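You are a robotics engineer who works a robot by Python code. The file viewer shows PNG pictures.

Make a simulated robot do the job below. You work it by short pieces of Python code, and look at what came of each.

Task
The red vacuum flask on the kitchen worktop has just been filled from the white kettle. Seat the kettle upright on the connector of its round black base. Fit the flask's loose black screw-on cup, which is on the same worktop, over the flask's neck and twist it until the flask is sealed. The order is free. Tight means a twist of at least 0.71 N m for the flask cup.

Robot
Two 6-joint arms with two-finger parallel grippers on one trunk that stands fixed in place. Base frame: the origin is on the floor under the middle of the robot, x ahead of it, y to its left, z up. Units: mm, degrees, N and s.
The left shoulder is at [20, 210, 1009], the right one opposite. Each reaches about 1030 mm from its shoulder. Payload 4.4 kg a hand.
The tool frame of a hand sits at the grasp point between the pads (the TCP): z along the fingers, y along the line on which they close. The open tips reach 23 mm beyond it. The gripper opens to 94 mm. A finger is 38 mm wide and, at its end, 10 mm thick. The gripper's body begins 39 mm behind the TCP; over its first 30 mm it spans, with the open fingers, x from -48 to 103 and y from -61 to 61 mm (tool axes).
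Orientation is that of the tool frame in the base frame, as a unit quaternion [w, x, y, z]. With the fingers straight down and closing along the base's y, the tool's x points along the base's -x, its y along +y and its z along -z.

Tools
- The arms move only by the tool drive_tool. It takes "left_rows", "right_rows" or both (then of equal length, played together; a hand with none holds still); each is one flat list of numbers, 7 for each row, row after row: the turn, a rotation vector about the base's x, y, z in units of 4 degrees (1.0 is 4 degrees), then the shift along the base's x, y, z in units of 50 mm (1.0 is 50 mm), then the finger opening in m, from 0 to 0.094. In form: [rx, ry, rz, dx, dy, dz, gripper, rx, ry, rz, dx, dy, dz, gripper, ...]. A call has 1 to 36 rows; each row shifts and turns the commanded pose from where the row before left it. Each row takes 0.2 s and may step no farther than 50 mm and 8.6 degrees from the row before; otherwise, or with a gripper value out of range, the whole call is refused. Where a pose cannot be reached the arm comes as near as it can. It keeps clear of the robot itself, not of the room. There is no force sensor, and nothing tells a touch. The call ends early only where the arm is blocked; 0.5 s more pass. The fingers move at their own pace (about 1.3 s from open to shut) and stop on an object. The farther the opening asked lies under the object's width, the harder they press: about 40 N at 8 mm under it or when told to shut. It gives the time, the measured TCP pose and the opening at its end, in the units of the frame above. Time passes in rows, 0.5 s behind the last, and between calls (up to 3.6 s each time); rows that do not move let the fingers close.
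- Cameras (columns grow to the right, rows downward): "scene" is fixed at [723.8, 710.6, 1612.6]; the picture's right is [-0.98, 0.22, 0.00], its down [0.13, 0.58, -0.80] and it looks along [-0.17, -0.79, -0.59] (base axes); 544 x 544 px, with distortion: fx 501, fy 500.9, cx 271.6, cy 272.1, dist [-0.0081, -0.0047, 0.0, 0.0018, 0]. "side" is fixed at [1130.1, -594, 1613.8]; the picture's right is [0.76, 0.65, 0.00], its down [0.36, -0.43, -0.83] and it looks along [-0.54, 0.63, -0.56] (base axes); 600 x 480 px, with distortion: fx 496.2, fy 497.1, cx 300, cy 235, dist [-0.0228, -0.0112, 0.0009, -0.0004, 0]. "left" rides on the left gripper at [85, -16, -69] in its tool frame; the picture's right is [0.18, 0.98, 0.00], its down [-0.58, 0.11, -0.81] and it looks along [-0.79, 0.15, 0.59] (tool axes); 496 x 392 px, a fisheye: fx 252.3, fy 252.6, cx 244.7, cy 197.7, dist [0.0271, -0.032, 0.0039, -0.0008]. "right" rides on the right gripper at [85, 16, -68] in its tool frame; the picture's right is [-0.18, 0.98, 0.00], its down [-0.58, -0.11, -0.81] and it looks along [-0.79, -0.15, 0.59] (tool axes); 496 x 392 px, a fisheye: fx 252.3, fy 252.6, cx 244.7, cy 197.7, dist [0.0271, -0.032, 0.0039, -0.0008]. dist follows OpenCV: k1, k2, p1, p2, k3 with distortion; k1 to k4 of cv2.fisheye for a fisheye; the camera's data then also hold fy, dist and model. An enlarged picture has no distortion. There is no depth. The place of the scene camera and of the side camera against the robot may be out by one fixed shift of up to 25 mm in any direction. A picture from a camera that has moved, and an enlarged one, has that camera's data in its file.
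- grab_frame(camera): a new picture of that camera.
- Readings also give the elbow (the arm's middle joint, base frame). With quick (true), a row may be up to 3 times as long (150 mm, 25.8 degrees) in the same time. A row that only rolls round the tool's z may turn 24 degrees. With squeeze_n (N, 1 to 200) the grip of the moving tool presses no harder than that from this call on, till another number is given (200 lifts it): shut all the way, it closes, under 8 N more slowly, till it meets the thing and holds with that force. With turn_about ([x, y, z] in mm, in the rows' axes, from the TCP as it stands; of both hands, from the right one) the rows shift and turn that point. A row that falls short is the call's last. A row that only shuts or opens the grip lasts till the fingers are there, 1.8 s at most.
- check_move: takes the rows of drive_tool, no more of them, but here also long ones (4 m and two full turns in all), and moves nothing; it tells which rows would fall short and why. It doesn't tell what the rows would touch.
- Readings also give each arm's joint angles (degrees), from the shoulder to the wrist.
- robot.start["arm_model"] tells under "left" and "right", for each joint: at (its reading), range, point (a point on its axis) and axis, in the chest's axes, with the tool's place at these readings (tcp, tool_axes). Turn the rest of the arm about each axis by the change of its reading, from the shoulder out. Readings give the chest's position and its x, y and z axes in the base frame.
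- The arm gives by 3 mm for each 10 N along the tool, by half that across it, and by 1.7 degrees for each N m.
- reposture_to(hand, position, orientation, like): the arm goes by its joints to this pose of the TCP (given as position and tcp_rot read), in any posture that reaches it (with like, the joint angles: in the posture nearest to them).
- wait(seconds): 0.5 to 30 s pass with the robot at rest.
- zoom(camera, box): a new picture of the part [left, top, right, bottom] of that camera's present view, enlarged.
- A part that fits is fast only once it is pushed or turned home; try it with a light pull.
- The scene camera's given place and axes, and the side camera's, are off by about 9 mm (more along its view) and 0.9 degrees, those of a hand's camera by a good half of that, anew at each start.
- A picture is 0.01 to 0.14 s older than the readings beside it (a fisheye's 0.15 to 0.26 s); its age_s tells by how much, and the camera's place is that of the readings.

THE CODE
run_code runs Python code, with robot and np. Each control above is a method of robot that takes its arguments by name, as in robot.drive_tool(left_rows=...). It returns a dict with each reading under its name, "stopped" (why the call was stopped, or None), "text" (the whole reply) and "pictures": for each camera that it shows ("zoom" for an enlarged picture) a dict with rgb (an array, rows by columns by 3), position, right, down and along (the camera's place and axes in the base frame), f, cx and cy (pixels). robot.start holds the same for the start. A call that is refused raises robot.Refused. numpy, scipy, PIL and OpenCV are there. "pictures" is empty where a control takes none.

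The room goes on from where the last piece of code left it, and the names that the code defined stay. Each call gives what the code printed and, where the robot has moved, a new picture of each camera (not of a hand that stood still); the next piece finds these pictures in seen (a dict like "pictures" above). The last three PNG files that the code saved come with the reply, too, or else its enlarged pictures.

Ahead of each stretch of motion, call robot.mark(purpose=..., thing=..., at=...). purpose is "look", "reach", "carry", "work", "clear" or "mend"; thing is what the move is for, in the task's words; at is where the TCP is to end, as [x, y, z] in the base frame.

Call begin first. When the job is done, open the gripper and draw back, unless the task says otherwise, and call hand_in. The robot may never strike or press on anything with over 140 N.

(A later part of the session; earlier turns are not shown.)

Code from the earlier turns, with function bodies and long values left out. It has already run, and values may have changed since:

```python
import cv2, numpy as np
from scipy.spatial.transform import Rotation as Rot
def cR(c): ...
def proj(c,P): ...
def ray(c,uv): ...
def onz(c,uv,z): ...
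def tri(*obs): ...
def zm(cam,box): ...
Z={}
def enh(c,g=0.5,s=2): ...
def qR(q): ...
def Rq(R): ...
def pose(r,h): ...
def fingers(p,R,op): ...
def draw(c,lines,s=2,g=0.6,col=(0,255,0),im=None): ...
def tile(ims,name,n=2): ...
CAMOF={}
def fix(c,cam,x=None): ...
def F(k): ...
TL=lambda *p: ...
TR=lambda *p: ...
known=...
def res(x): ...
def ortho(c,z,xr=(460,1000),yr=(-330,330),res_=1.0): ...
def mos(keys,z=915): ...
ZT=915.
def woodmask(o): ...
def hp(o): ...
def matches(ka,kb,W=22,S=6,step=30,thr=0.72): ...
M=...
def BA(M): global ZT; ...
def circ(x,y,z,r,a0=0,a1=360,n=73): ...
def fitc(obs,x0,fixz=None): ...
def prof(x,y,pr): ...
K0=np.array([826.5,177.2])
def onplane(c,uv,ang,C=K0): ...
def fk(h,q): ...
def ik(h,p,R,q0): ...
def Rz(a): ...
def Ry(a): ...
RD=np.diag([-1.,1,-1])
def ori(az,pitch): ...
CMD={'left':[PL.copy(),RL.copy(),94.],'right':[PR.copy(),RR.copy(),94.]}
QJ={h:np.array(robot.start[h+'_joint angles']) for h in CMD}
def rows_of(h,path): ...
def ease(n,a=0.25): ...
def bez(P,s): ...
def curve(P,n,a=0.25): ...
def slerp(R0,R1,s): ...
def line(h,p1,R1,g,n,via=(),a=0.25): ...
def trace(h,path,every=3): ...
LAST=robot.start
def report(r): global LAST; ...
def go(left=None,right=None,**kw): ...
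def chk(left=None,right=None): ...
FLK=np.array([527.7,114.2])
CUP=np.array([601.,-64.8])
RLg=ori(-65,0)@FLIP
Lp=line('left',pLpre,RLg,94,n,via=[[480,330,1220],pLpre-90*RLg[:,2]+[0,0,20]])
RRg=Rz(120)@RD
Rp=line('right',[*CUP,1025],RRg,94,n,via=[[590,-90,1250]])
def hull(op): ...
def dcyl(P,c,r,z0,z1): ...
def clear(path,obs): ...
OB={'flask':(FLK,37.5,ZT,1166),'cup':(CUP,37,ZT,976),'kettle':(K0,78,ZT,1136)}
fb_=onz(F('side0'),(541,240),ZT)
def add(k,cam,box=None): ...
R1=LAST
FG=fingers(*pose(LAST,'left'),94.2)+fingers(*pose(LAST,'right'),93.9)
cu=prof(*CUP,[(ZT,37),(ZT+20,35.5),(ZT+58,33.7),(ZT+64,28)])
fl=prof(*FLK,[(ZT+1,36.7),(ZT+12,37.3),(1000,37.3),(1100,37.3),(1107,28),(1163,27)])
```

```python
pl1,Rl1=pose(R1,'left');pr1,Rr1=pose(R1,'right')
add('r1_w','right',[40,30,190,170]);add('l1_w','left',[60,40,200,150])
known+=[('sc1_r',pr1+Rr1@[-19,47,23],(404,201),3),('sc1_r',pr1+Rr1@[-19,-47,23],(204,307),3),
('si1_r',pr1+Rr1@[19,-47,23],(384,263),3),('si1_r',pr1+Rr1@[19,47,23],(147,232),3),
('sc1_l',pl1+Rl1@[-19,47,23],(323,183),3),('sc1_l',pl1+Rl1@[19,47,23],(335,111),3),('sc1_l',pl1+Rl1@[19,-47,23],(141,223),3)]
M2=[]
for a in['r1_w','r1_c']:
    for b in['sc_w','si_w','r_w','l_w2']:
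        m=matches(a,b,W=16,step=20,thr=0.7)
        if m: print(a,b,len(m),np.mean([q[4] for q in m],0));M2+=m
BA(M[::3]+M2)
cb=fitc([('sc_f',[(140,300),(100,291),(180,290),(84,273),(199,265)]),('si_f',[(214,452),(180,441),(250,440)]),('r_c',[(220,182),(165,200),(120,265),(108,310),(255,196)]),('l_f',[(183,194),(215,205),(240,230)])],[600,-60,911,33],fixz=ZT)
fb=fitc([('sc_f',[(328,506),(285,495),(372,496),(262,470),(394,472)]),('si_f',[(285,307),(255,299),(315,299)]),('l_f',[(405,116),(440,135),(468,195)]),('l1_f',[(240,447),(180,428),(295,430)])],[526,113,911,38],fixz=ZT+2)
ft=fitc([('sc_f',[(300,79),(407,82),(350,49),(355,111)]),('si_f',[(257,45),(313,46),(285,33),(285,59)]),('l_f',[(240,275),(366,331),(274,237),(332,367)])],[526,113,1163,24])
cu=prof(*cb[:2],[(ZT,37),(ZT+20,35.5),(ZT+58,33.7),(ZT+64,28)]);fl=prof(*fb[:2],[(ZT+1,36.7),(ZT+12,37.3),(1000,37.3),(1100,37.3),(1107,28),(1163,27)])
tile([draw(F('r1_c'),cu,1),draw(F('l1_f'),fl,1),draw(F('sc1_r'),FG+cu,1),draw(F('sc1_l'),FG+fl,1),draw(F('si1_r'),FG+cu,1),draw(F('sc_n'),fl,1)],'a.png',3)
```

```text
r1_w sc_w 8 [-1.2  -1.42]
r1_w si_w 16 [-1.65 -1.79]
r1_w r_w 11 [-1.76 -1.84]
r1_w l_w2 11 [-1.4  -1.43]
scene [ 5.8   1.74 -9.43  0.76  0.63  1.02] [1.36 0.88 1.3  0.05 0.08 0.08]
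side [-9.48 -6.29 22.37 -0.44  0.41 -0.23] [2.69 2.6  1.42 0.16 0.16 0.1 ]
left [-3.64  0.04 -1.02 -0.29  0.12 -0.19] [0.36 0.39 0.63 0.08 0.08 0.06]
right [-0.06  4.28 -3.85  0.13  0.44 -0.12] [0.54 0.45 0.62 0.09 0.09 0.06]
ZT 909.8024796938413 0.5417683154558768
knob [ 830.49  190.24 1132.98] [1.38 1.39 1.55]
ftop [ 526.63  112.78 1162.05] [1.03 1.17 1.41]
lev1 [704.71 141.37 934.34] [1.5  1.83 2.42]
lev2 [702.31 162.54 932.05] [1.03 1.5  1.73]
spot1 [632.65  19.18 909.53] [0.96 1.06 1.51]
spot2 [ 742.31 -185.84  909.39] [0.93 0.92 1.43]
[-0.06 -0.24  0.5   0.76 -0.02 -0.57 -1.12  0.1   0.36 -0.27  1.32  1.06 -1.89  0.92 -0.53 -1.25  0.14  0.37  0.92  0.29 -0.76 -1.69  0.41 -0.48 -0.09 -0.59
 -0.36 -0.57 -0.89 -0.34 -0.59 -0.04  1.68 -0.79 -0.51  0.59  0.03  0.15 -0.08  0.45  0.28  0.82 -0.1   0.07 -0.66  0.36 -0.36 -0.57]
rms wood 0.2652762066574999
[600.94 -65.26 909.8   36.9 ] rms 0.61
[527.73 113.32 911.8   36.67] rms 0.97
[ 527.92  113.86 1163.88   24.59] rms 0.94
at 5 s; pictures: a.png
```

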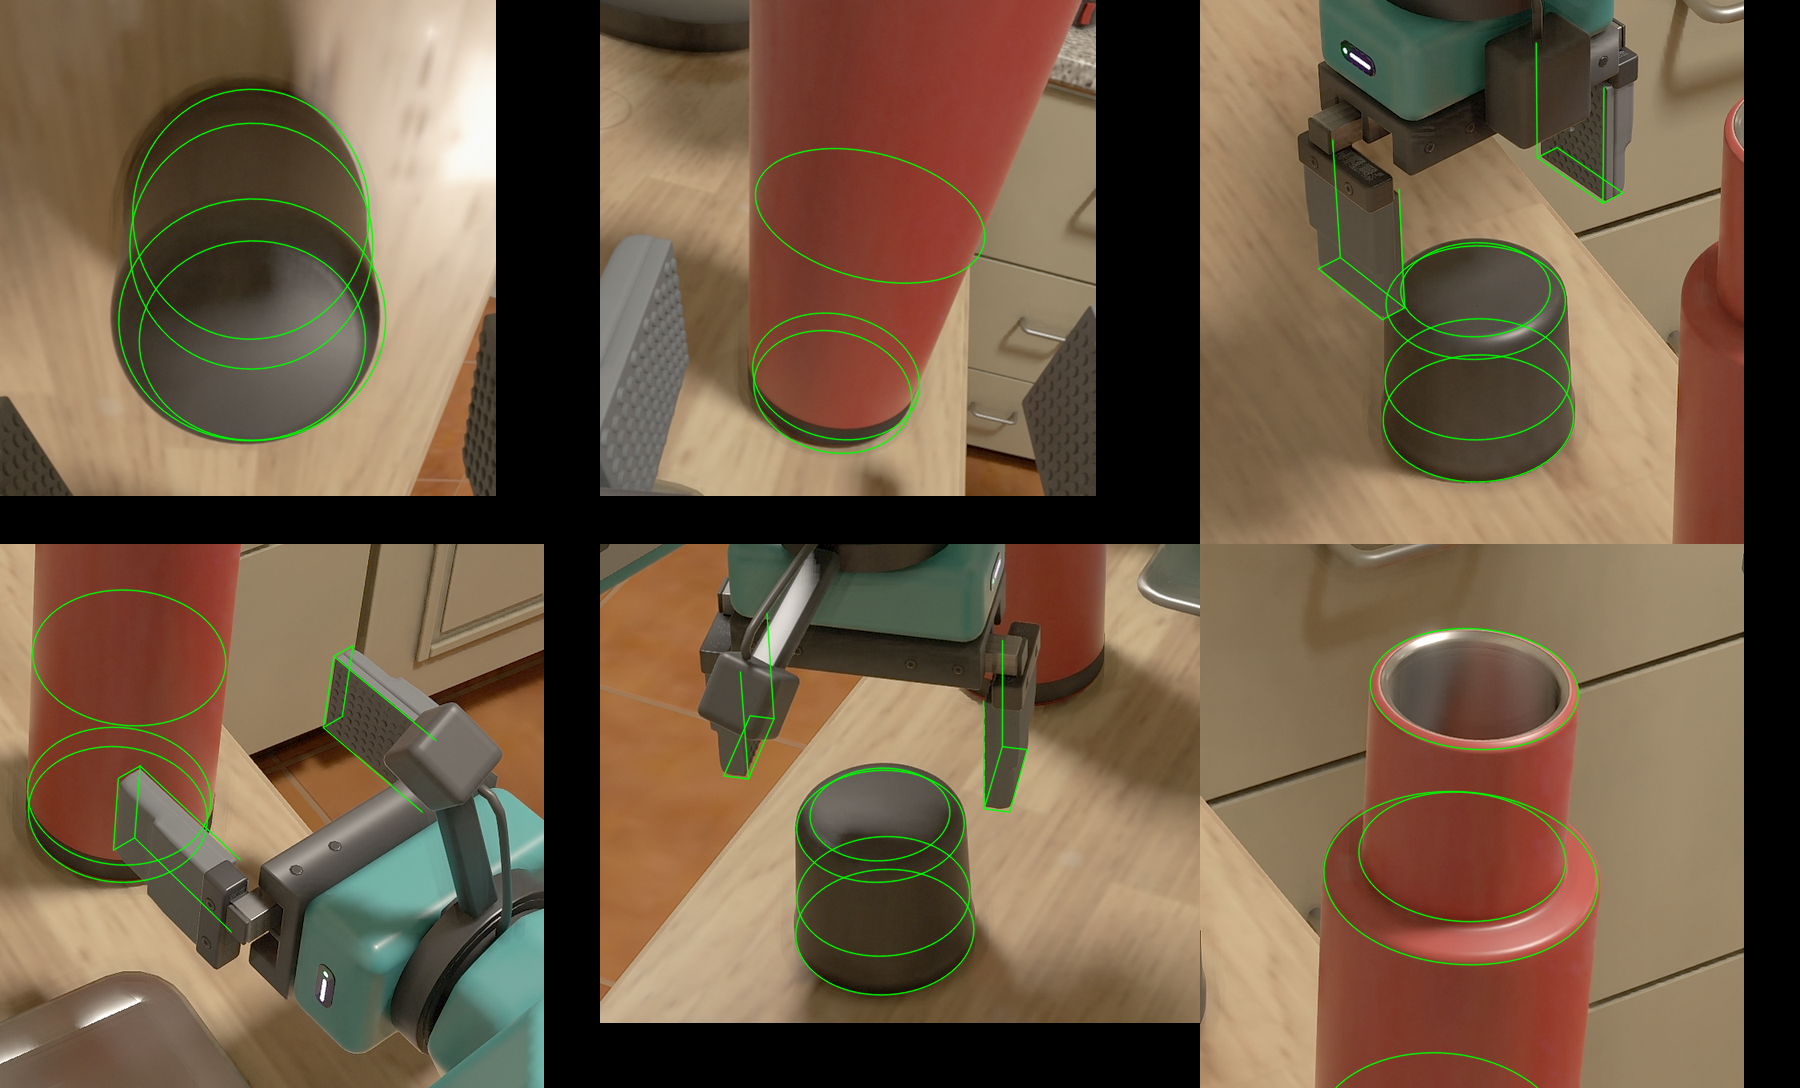

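```python
FLK=np.array([528.0,113.7]);CUP=np.array([601.3,-65.0])
pLg=np.r_[FLK+[0.7,0.2],1000]-7*RLg[:,2]
Lp=line('left',pLg,RLg,94,7);Rp=line('right',[CUP[0],CUP[1]+0.3,954],RRg,94,7)
Lp+=[(pLg,RLg,94),(pLg,RLg,0)];Rp+=[Rp[-1],(Rp[-1][0],RRg,0)]
robot.mark(purpose='reach',thing="flask's screw-on cup (right hand), red vacuum flask (left hand)",at=[601,-65,954])
r=go(Lp,Rp)
```

```text
t 8.1 stopped None
left [526.  120.3 999.6] dp [ 0.26  0.06 -0.4 ] drot [-0.   -0.   -0.18] open 74.7 [ 10.2  34.6   0.  119.2  96.2  66.7  18.7]
right [602.9 -66.3 954.1] dp [ 1.6 -1.6  0.1] drot [-0.04  0.16  0.1 ] open 71.5 [-22.9  40.6   0.  104.7 -25.9  46.  -77.2]
at 8 s; pictures: scene, right, left, side
```

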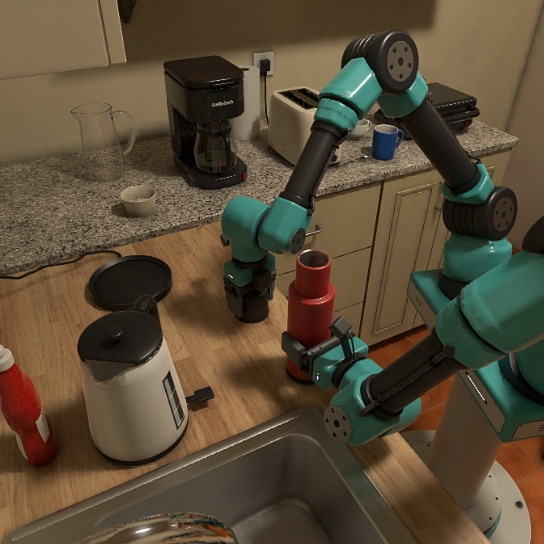

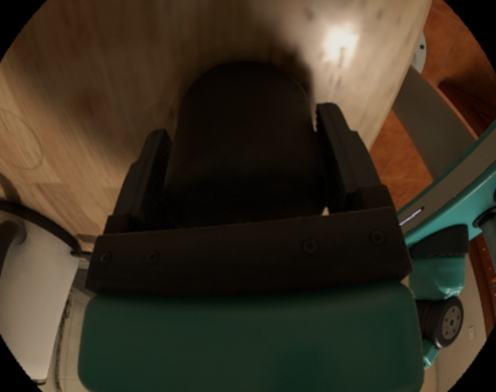

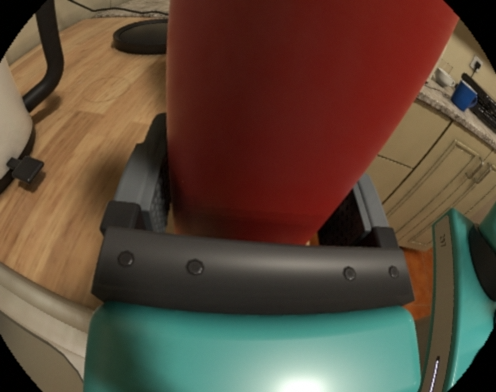

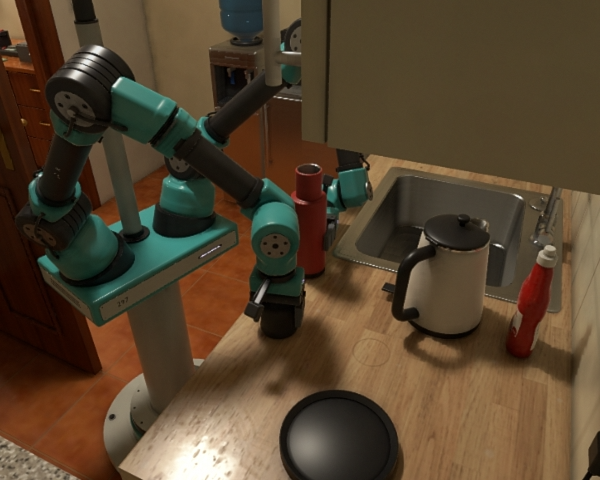

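```python
add('sc2_n','scene',[268,235,359,326]);add('si2_n','side',[260,150,360,230])
fl=prof(*FLK,[(1099,37.3),(1106,28),(1162,27),(1164,24.6)])
tile([draw(F('sc2_n'),fl,2),draw(F('si2_n'),fl,2)],'a.png')
YAW0=212
n=14;p0=CMD['right'][0];p1=np.r_[FLK,1219]
Rp=[(p,Rz(120+(YAW0-120)*s)@RD,0) for p,s in zip(curve([p0,p0+[0,0,230],np.r_[CUP*0.75+FLK*0.25,1275],p1],18),ease(18))]
trace('right',Rp);clear(Rp,{'flask':(FLK,37.5,ZT,1166)})
print([int(dcyl(circ(p[0],p[1],p[2]-44,37),FLK,27.5,ZT,1164.5)) for p,_,_ in Rp])
chk(None,Rp)
```

```text
right max step 29.14445675869162 6.482890805569677
0 [601. -65. 960.] [-23.  40.   0. 105. -26.  46. -78.] 0.0 elb [ 326. -200. 1366.] wr [ 601.  -65. 1137.]
3 [ 601.  -63. 1015.] [-25.  37.   0. 101. -23.  53. -93.] 0.0 elb [ 303. -206. 1385.] wr [ 601.  -63. 1192.]
6 [ 597.  -55. 1102.] [ -28.   33.    0.   95.  -20.   64. -114.] 0.0 elb [ 272. -209. 1406.] wr [ 597.  -55. 1279.]
9 [ 587.  -31. 1185.] [ -33.   31.    0.   86.  -17.   75. -133.] 0.0 elb [ 250. -200. 1419.] wr [ 587.  -31. 1362.]
12 [ 561.   32. 1234.] [ -40.   32.    0.   80.  -15.   82. -148.] 0.0 elb [ 237. -167. 1424.] wr [ 561.   32. 1411.]
15 [ 534.   98. 1225.] [ -45.   35.    0.   79.  -14.   81. -159.] 0.0 elb [ 231. -132. 1422.] wr [ 534.   98. 1402.]
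17 [ 528.  114. 1219.] [ -47.   36.    0.   79.  -14.   80. -161.] 0.0 elb [ 230. -123. 1420.] wr [ 528.  114. 1396.]
flask [96, 97, 97, 93, 85, 77, 70, 62, 61, 72, 83, 70, 57, 45, 40, 35, 31, 30]
[128, 128, 127, 127, 125, 122, 118, 112, 103, 91, 74, 53, 34, 25, 21, 16, 13, 14]
every row is in reach
at 8 s; pictures: scene, side
```

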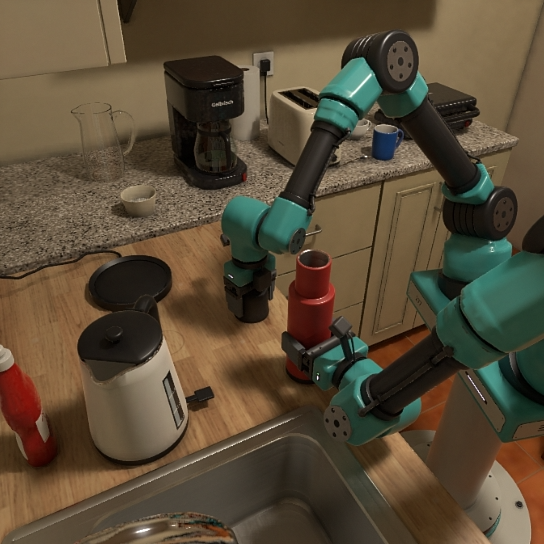

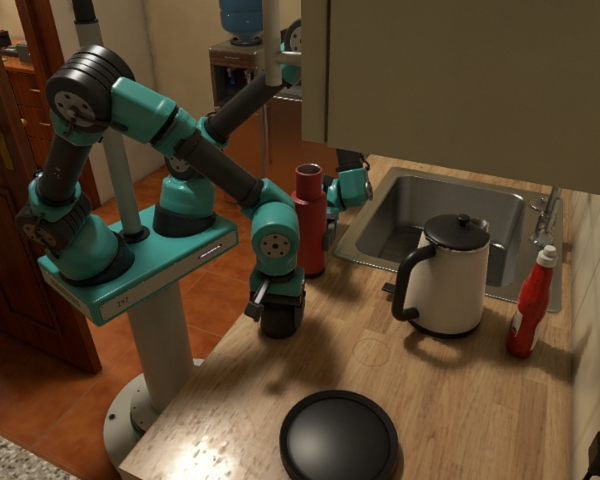

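View /workdir/runs/start0/a.png

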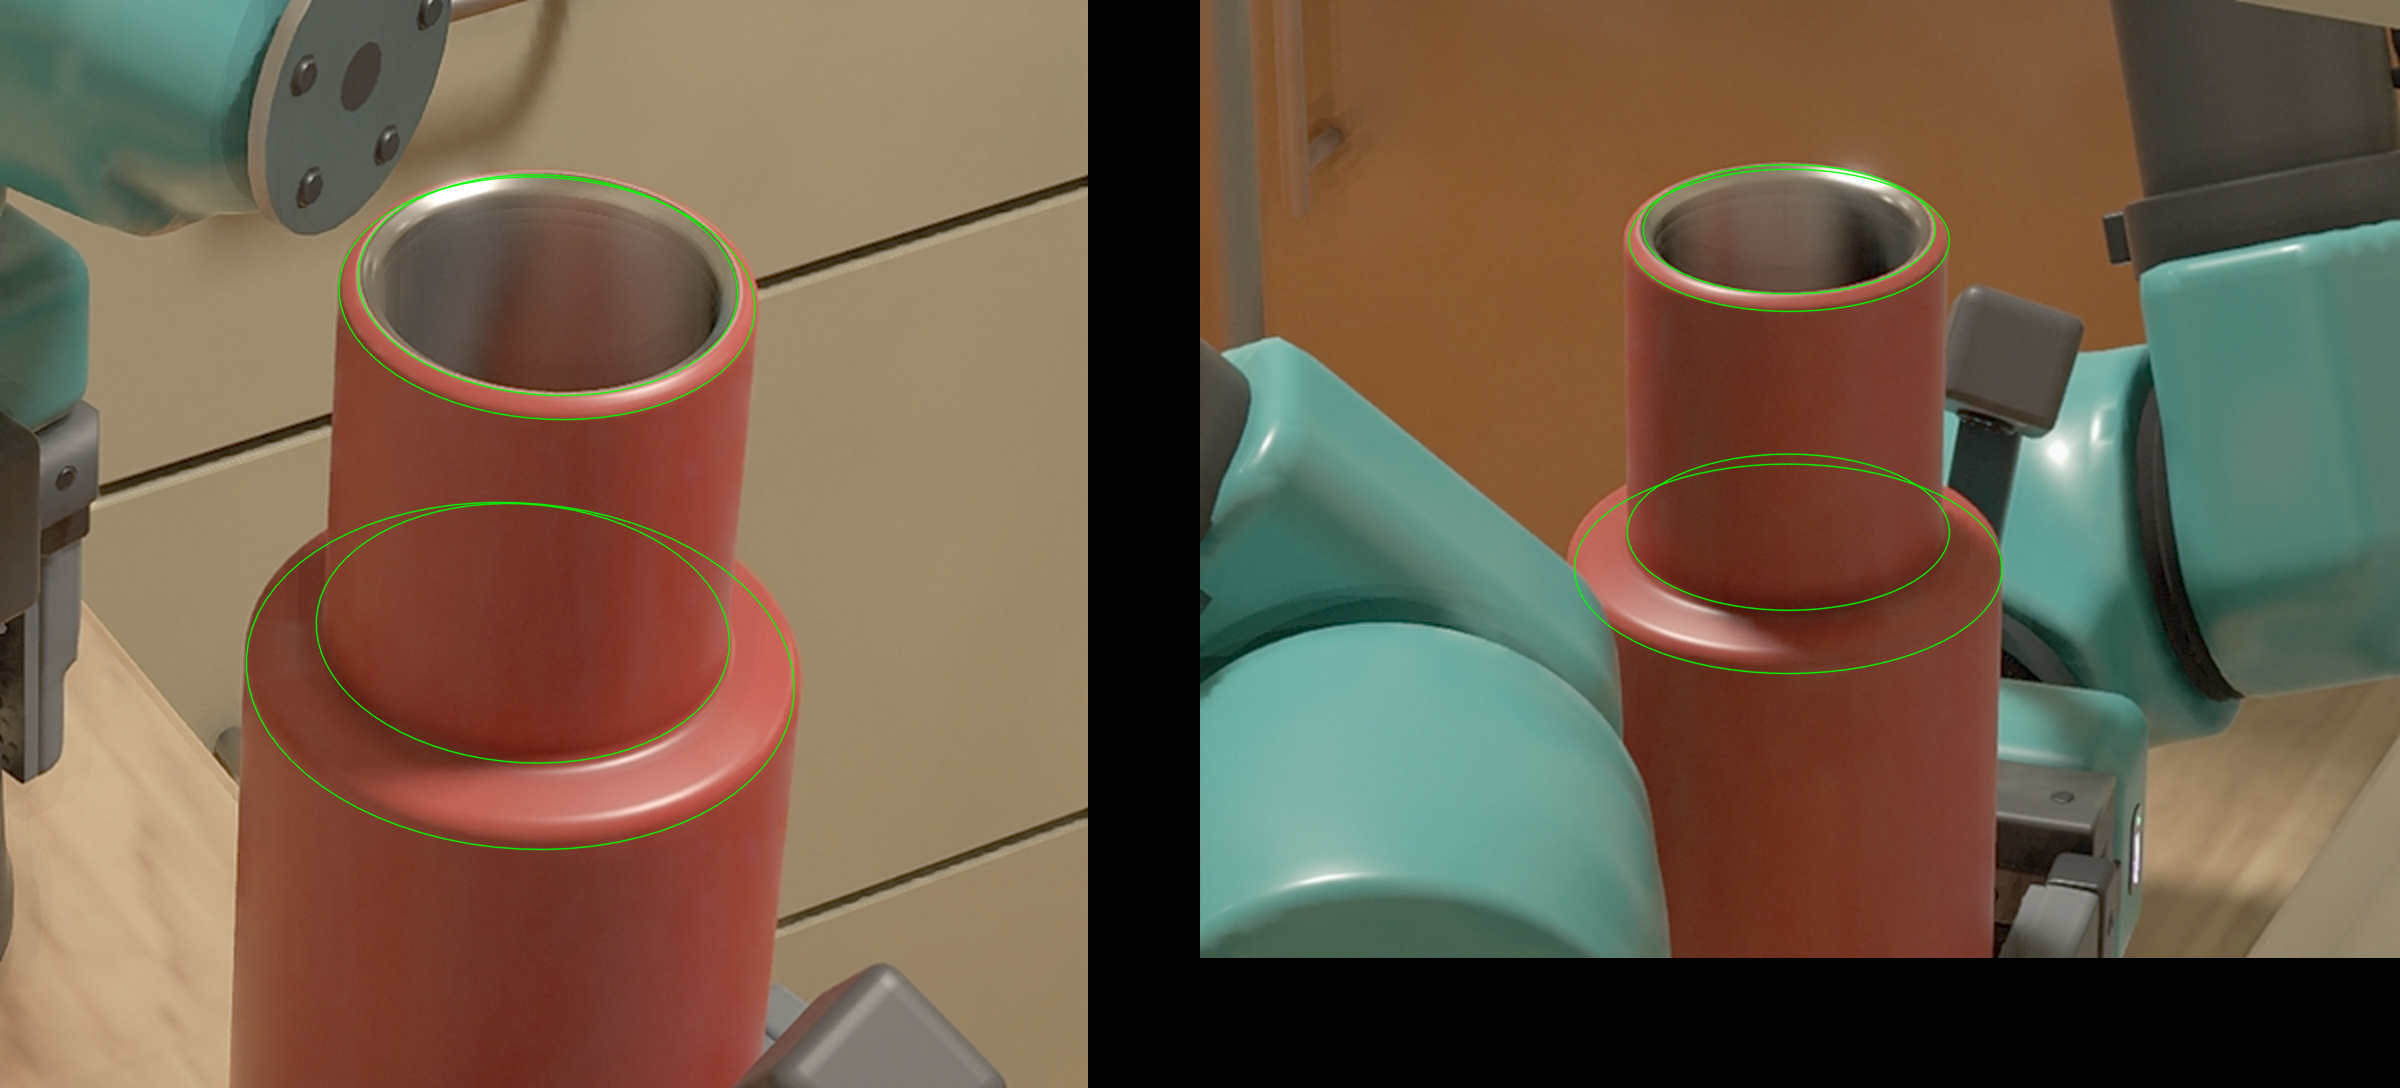

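```python
robot.mark(purpose='carry',thing="flask's screw-on cup",at=[528,114,1160])
r=go(None,Rp)
add('sc3_n','scene',[268,205,359,296]);add('si3_n','side',[260,130,360,210]);add('r3','right',[150,10,340,200])
pr3,Rr3=pose(r,'right')
cu=prof(*FLK,[(1219-44,37),(1219-24,35.5),(1219+14,33.7)])
FG=fingers(pr3,Rr3,71.5)
tile([draw(F('sc3_n'),fl+cu,1),draw(F('si3_n'),fl+cu,1),draw(F('r3'),fl+cu,1),enh(Z['sc3_n'],.6,1),enh(Z['si3_n'],.6,1),enh(Z['r3'],.6,1)],'a.png',3)
```

```text
t 12.1 stopped None
left [526.  120.2 999.6] dp [ 0.26 -0.04 -0.4 ] drot [-0.07  0.04 -0.11] open 74.7 [ 10.2  34.6   0.  119.2  96.2  66.7  18.7]
right [ 529.3  113.8 1217.9] dp [ 1.3  0.1 -1.1] drot [-0.03  0.11  0.16] open 71.5 [ -46.5   35.9    0.    79.1  -13.8   80.2 -161.5]
at 12 s; pictures: scene, right, left, side, a.png
```

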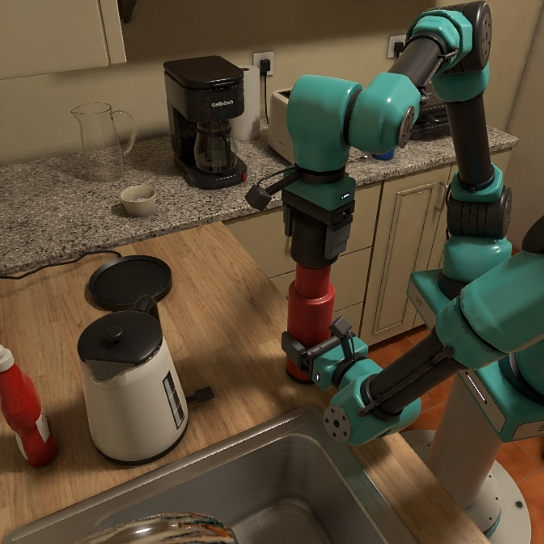

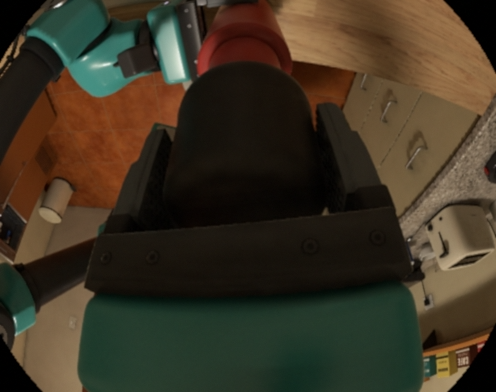

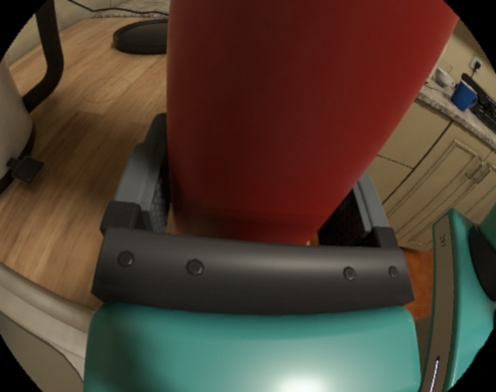

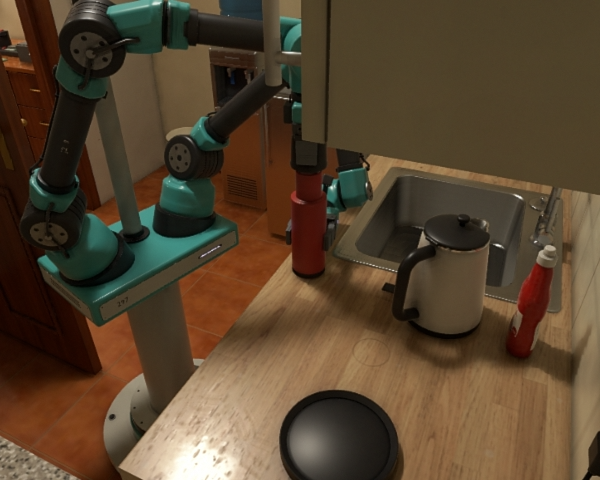

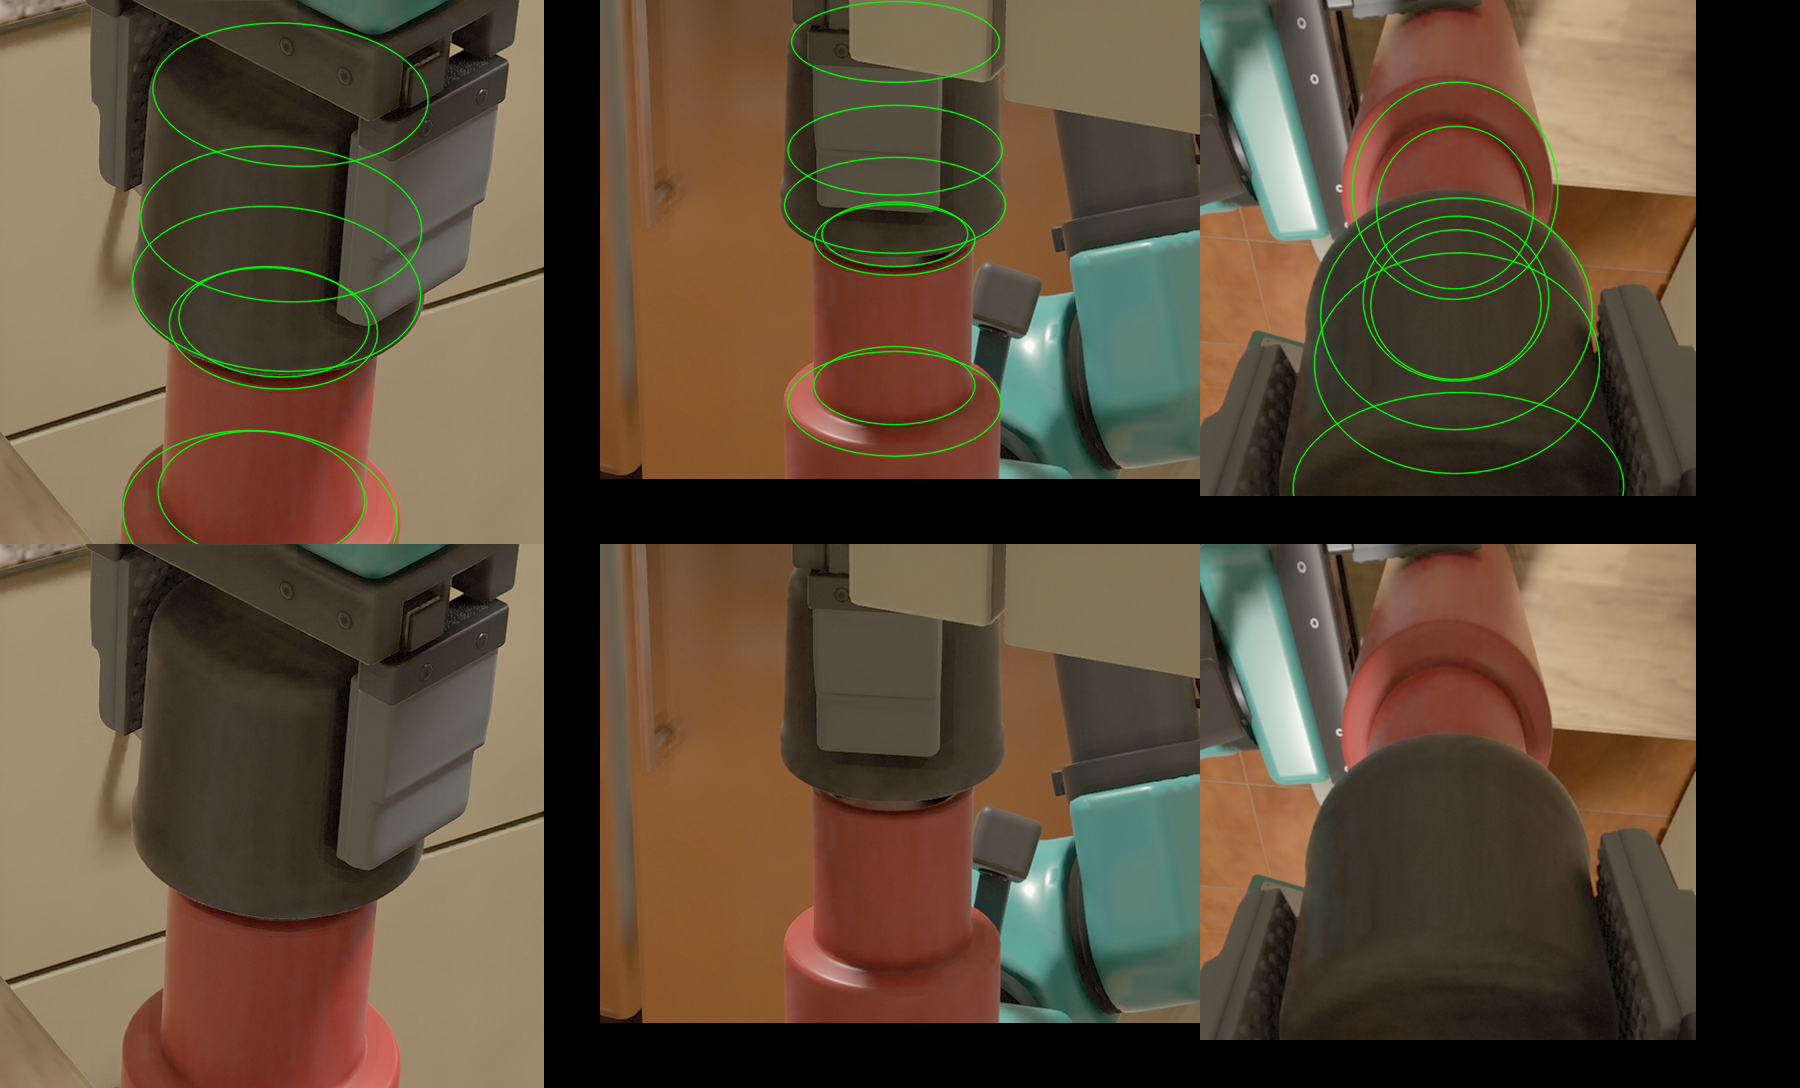

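```python
R_=CMD['right'][1]
r=go(None,line('right',[FLK[0],FLK[1],1176],R_,0,6))
def look(tag,lines=()):
    add('sc'+tag,'scene',[268,225,359,316]);add('si'+tag,'side',[260,140,360,220]);add('r'+tag,'right',[150,10,340,200])
    tile([draw(F(k+tag),lines,1) for k in('sc','si','r')],'a.png',3)
look('4')
```

```text
t 13.7 stopped None
left [526.  120.3 999.6] dp [ 0.26  0.06 -0.4 ] drot [-0.07  0.04 -0.11] open 74.7 [ 10.2  34.6   0.  119.2  96.3  66.7  18.7]
right [ 528.9  113.8 1175.2] dp [ 0.9  0.1 -0.8] drot [0.   0.   0.05] open 71.5 [ -45.6   36.3    0.    84.8  -14.4   74.  -160.7]
at 14 s; pictures: scene, right, side, a.png
```

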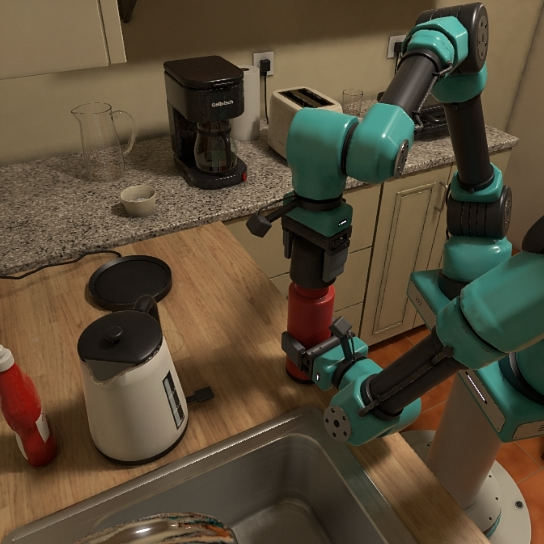

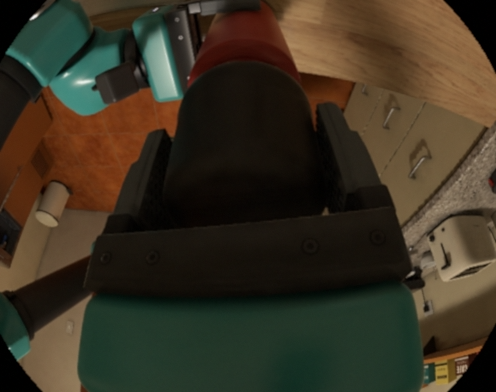

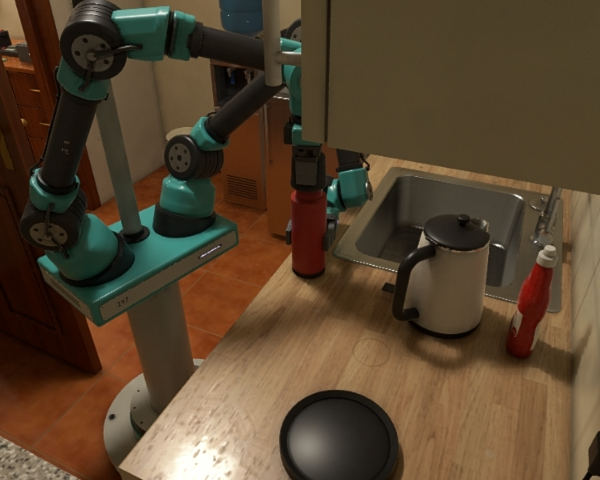

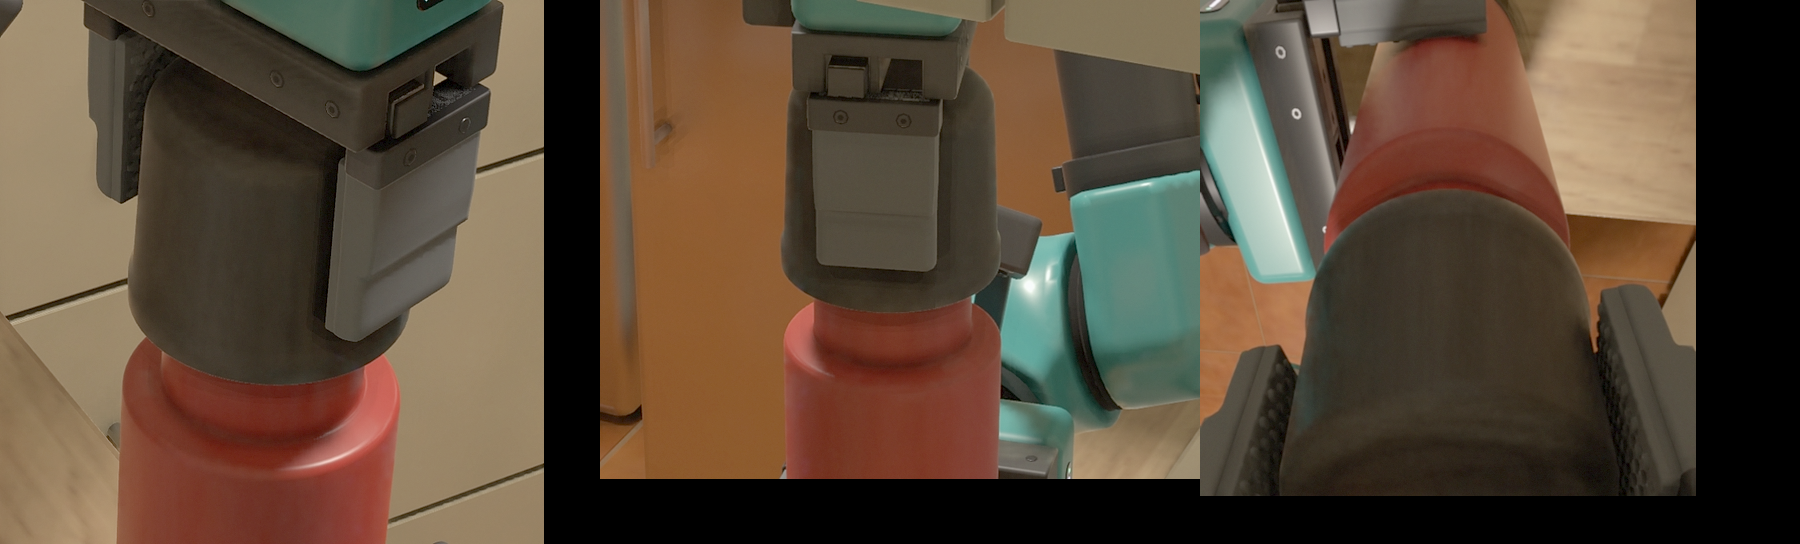

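```python
r=go(None,line('right',[FLK[0],FLK[1],1157],R_,0,5))
look('5')
```

```text
t 15.0 stopped None
left [525.8 120.3 999.7] dp [ 0.06  0.06 -0.3 ] drot [-0.07  0.04 -0.11] open 74.7 [ 10.2  34.6   0.  119.2  96.2  66.8  18.7]
right [ 528.7  113.6 1155.3] dp [ 0.7 -0.1 -1.7] drot [ 0.14 -0.08  0.05] open 71.5 [ -45.2   36.7    0.    87.   -14.8   71.4 -160.3]
at 15 s; pictures: scene, right, left, side, a.png
```

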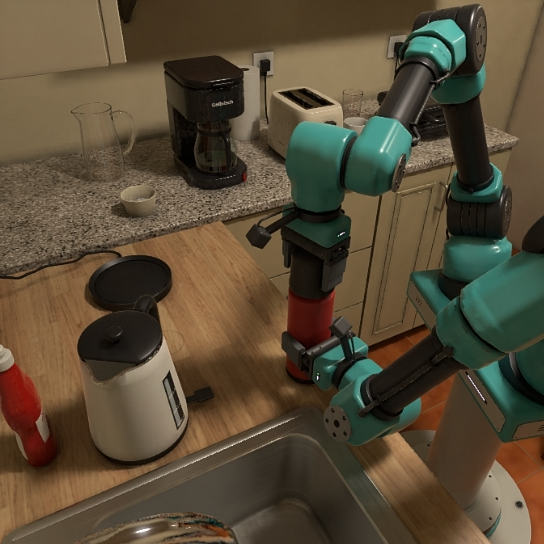

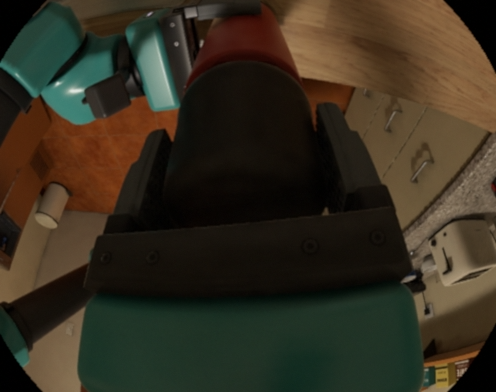

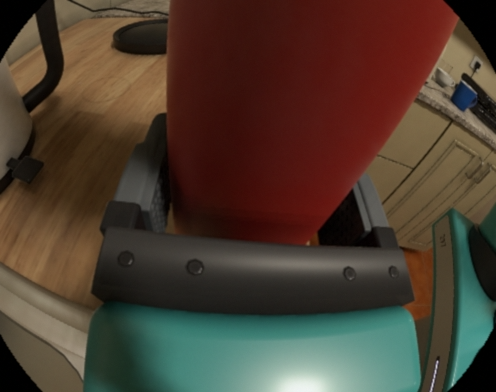

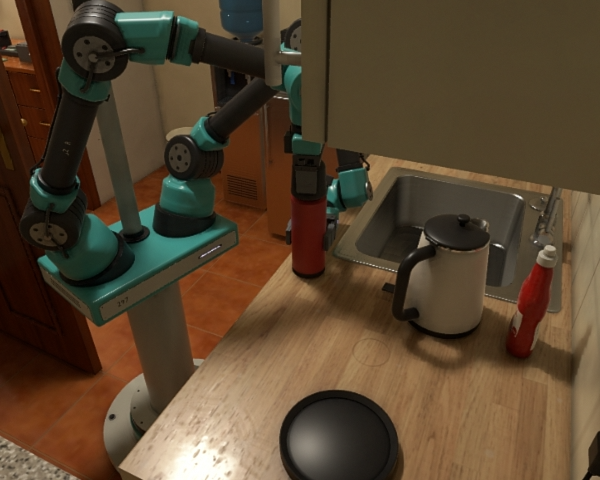

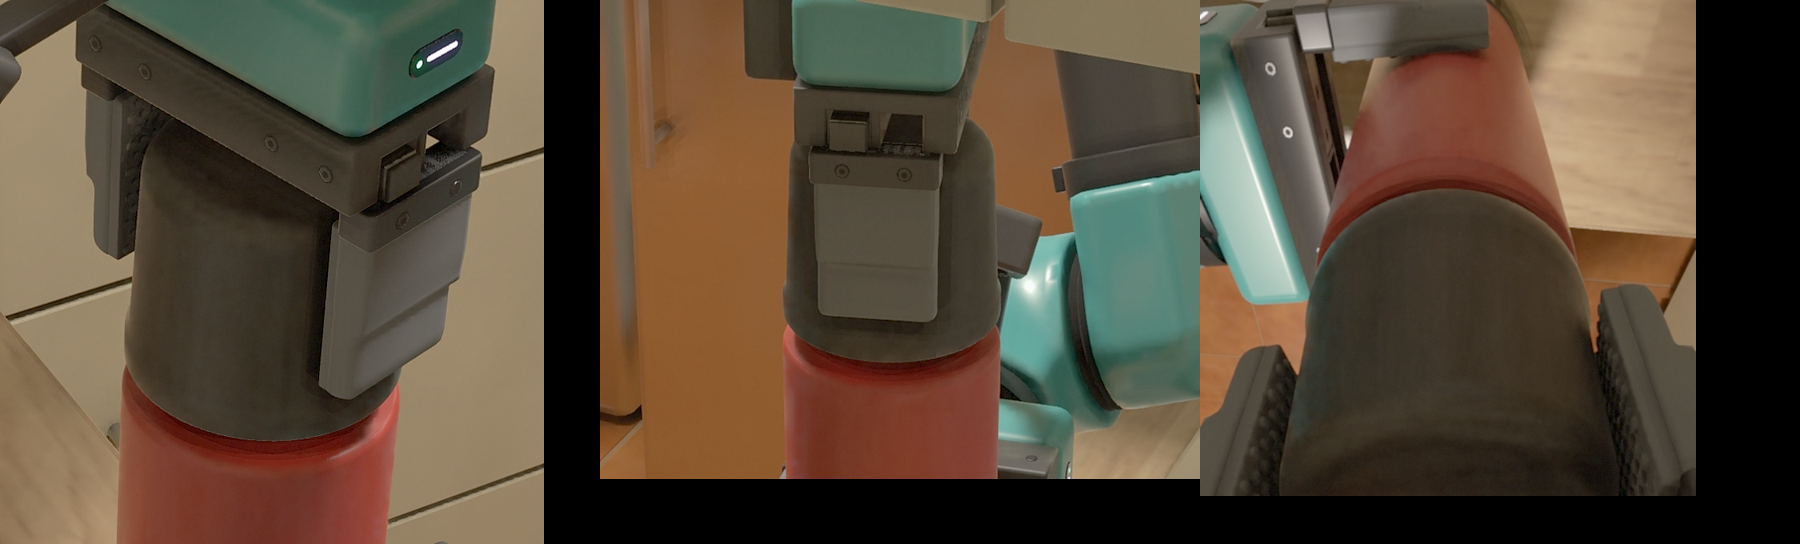

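```python
YAW=YAW0
def twist(deg,z1,n,g=0,xy=None,**kw):
    global YAW
    p0=CMD['right'][0];p1=np.r_[p0[:2] if xy is None else xy,z1]
    e=ease(n,0.2);ez=np.minimum(1,np.arange(1,n+1)/kw.pop('nz',n))
    path=[(p0+(p1-p0)*b,Rz(YAW-deg*a)@RD,g) for a,b in zip(e,ez)]
    r=go(None,path,**kw);YAW-=deg
    p,R,_=fk('right',QJ['right']);print('fk',p,np.degrees(Rot.from_matrix(R@CMD['right'][1].T).as_rotvec()))
    return r
p,R,_=fk('right',QJ['right']);print('fk before',p)
robot.mark(purpose='work',thing="flask's screw-on cup",at=[528,114,1150])
r=twist(60,1151,6,nz=2,squeeze_n=20)
look('6')
```

```text
fk before [ 529.09  114.22 1157.27]
Traceback (most recent call last):
  File "code25", line 13, in <module>
    r=twist(60,1151,6,nz=2,squeeze_n=20)
  File "code25", line 8, in twist
    r=go(None,path,**kw);YAW-=deg
  File "code14", line 59, in go
    r=robot.drive_tool(**a,**kw)
Refused: row 2 steps farther than a row can; nothing moved
at 15 s; pictures: scene, side
```

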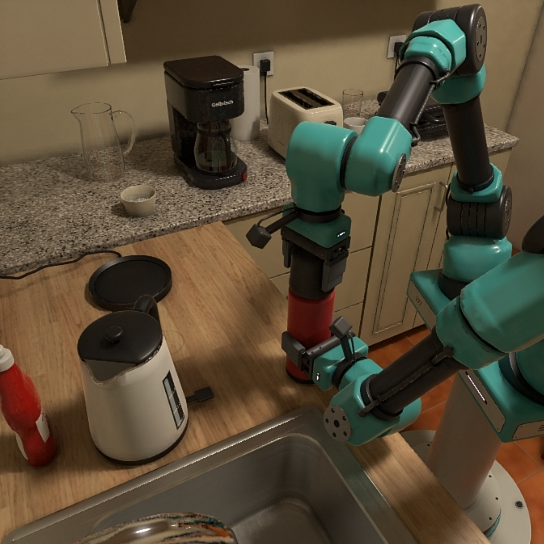

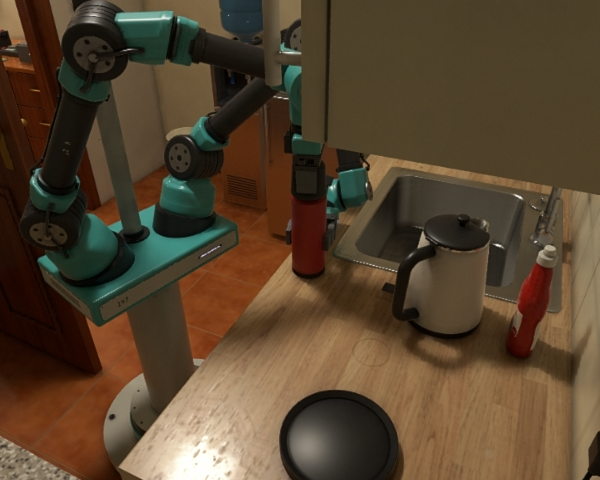

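```python
def twist(deg,z1,n,g=0,nz=2,**kw):
    global YAW
    p0=CMD['right'][0];p1=np.r_[p0[:2],z1];path=[]
    if abs(z1-p0[2])>1e-6: path+=[(p0+(p1-p0)*(i+1)/nz,Rz(YAW)@RD,g) for i in range(nz)]
    path+=[(p1,Rz(YAW-deg*a)@RD,g) for a in ease(n,0.2)]
    r=go(None,path,**kw);YAW-=deg
    p,R,_=fk('right',QJ['right']);print('fk',p,np.degrees(Rot.from_matrix(R@CMD['right'][1].T).as_rotvec()))
    return r
robot.mark(purpose='work',thing="flask's screw-on cup",at=[528,114,1150])
r=twist(60,1151,6,squeeze_n=20)
look('6')
```

```text
t 16.9 stopped None
left [525.8 120.5 999.5] dp [ 0.06  0.26 -0.5 ] drot [-0.18  0.02 -0.22] open 74.7 [ 10.2  34.7   0.  119.2  96.1  66.8  18.8]
right [ 527.9  113.9 1156.2] dp [-0.1  0.2  5.2] drot [-0.22  0.06 -0.02] open 71.6 [ -45.2   36.8    0.    87.   -14.8   71.5 -100.3]
fk [ 528.93  114.38 1156.28] [-0.16  0.1   0.13]
at 17 s; pictures: scene, right, side, a.png
```

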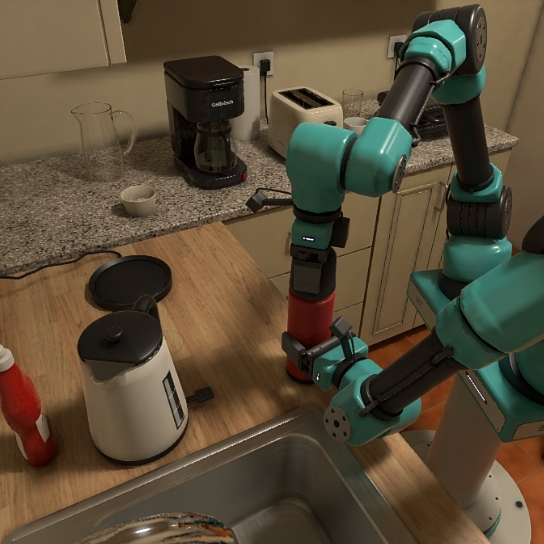

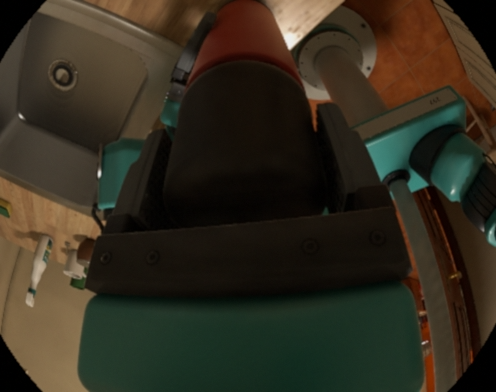

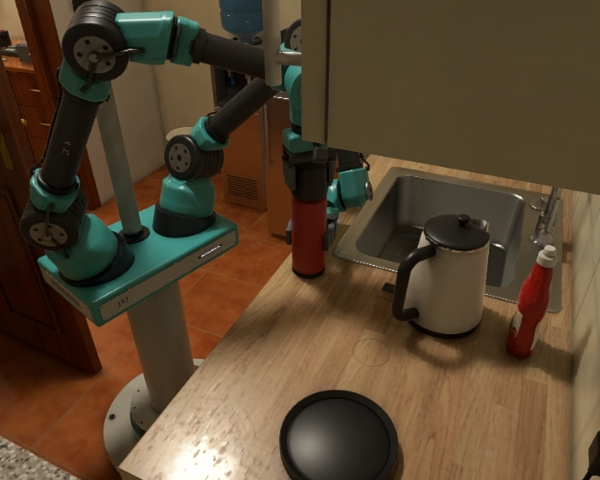

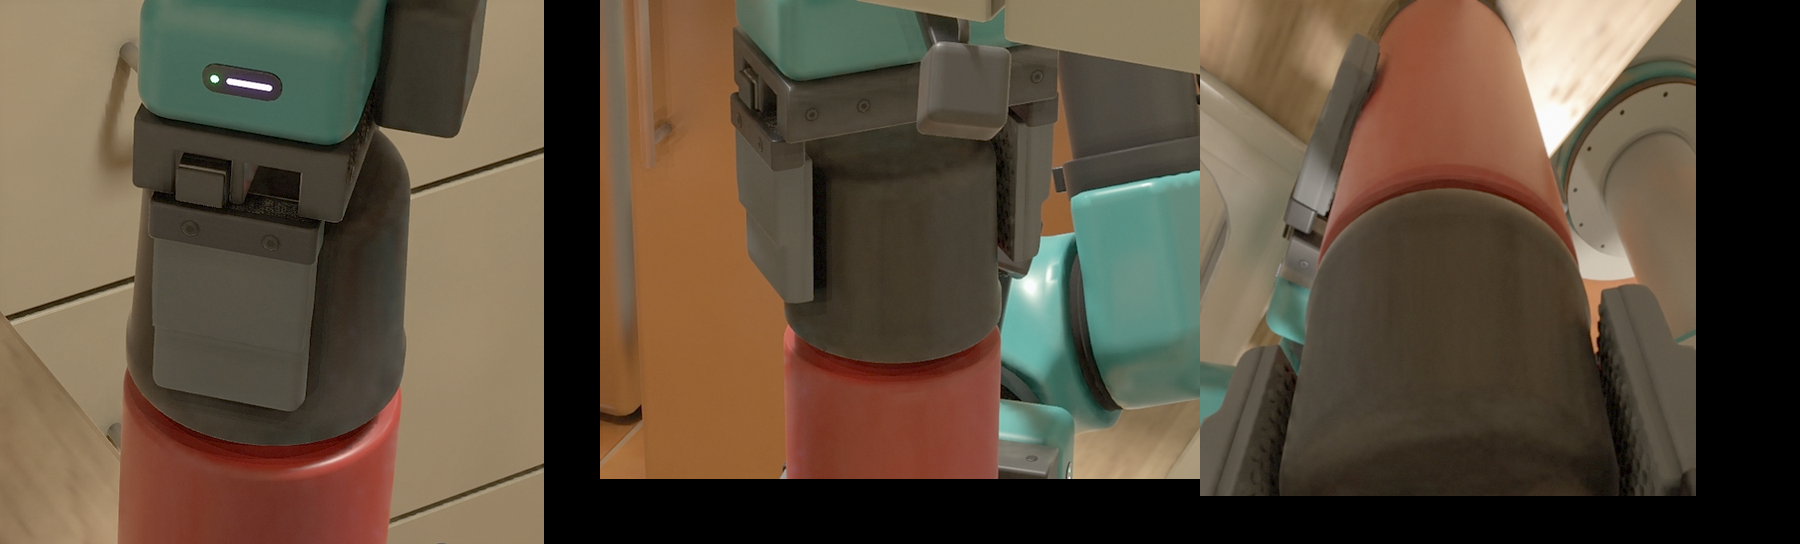

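```python
r=twist(90,1151,7)
look('7')
```

```text
t 18.6 stopped None
left [525.8 120.5 999.5] dp [ 0.06  0.26 -0.5 ] drot [-0.   -0.   -0.27] open 74.7 [ 10.2  34.6   0.  119.2  96.1  66.8  18.9]
right [ 527.   113.1 1155.4] dp [-1.  -0.6  4.4] drot [0.14 0.22 0.01] open 71.6 [-45.2  36.6   0.   87.3 -14.6  71.2 -10.4]
fk [ 527.75  114.03 1156.15] [0.12 0.13 0.19]
at 19 s; pictures: scene, right, left, side, a.png
```

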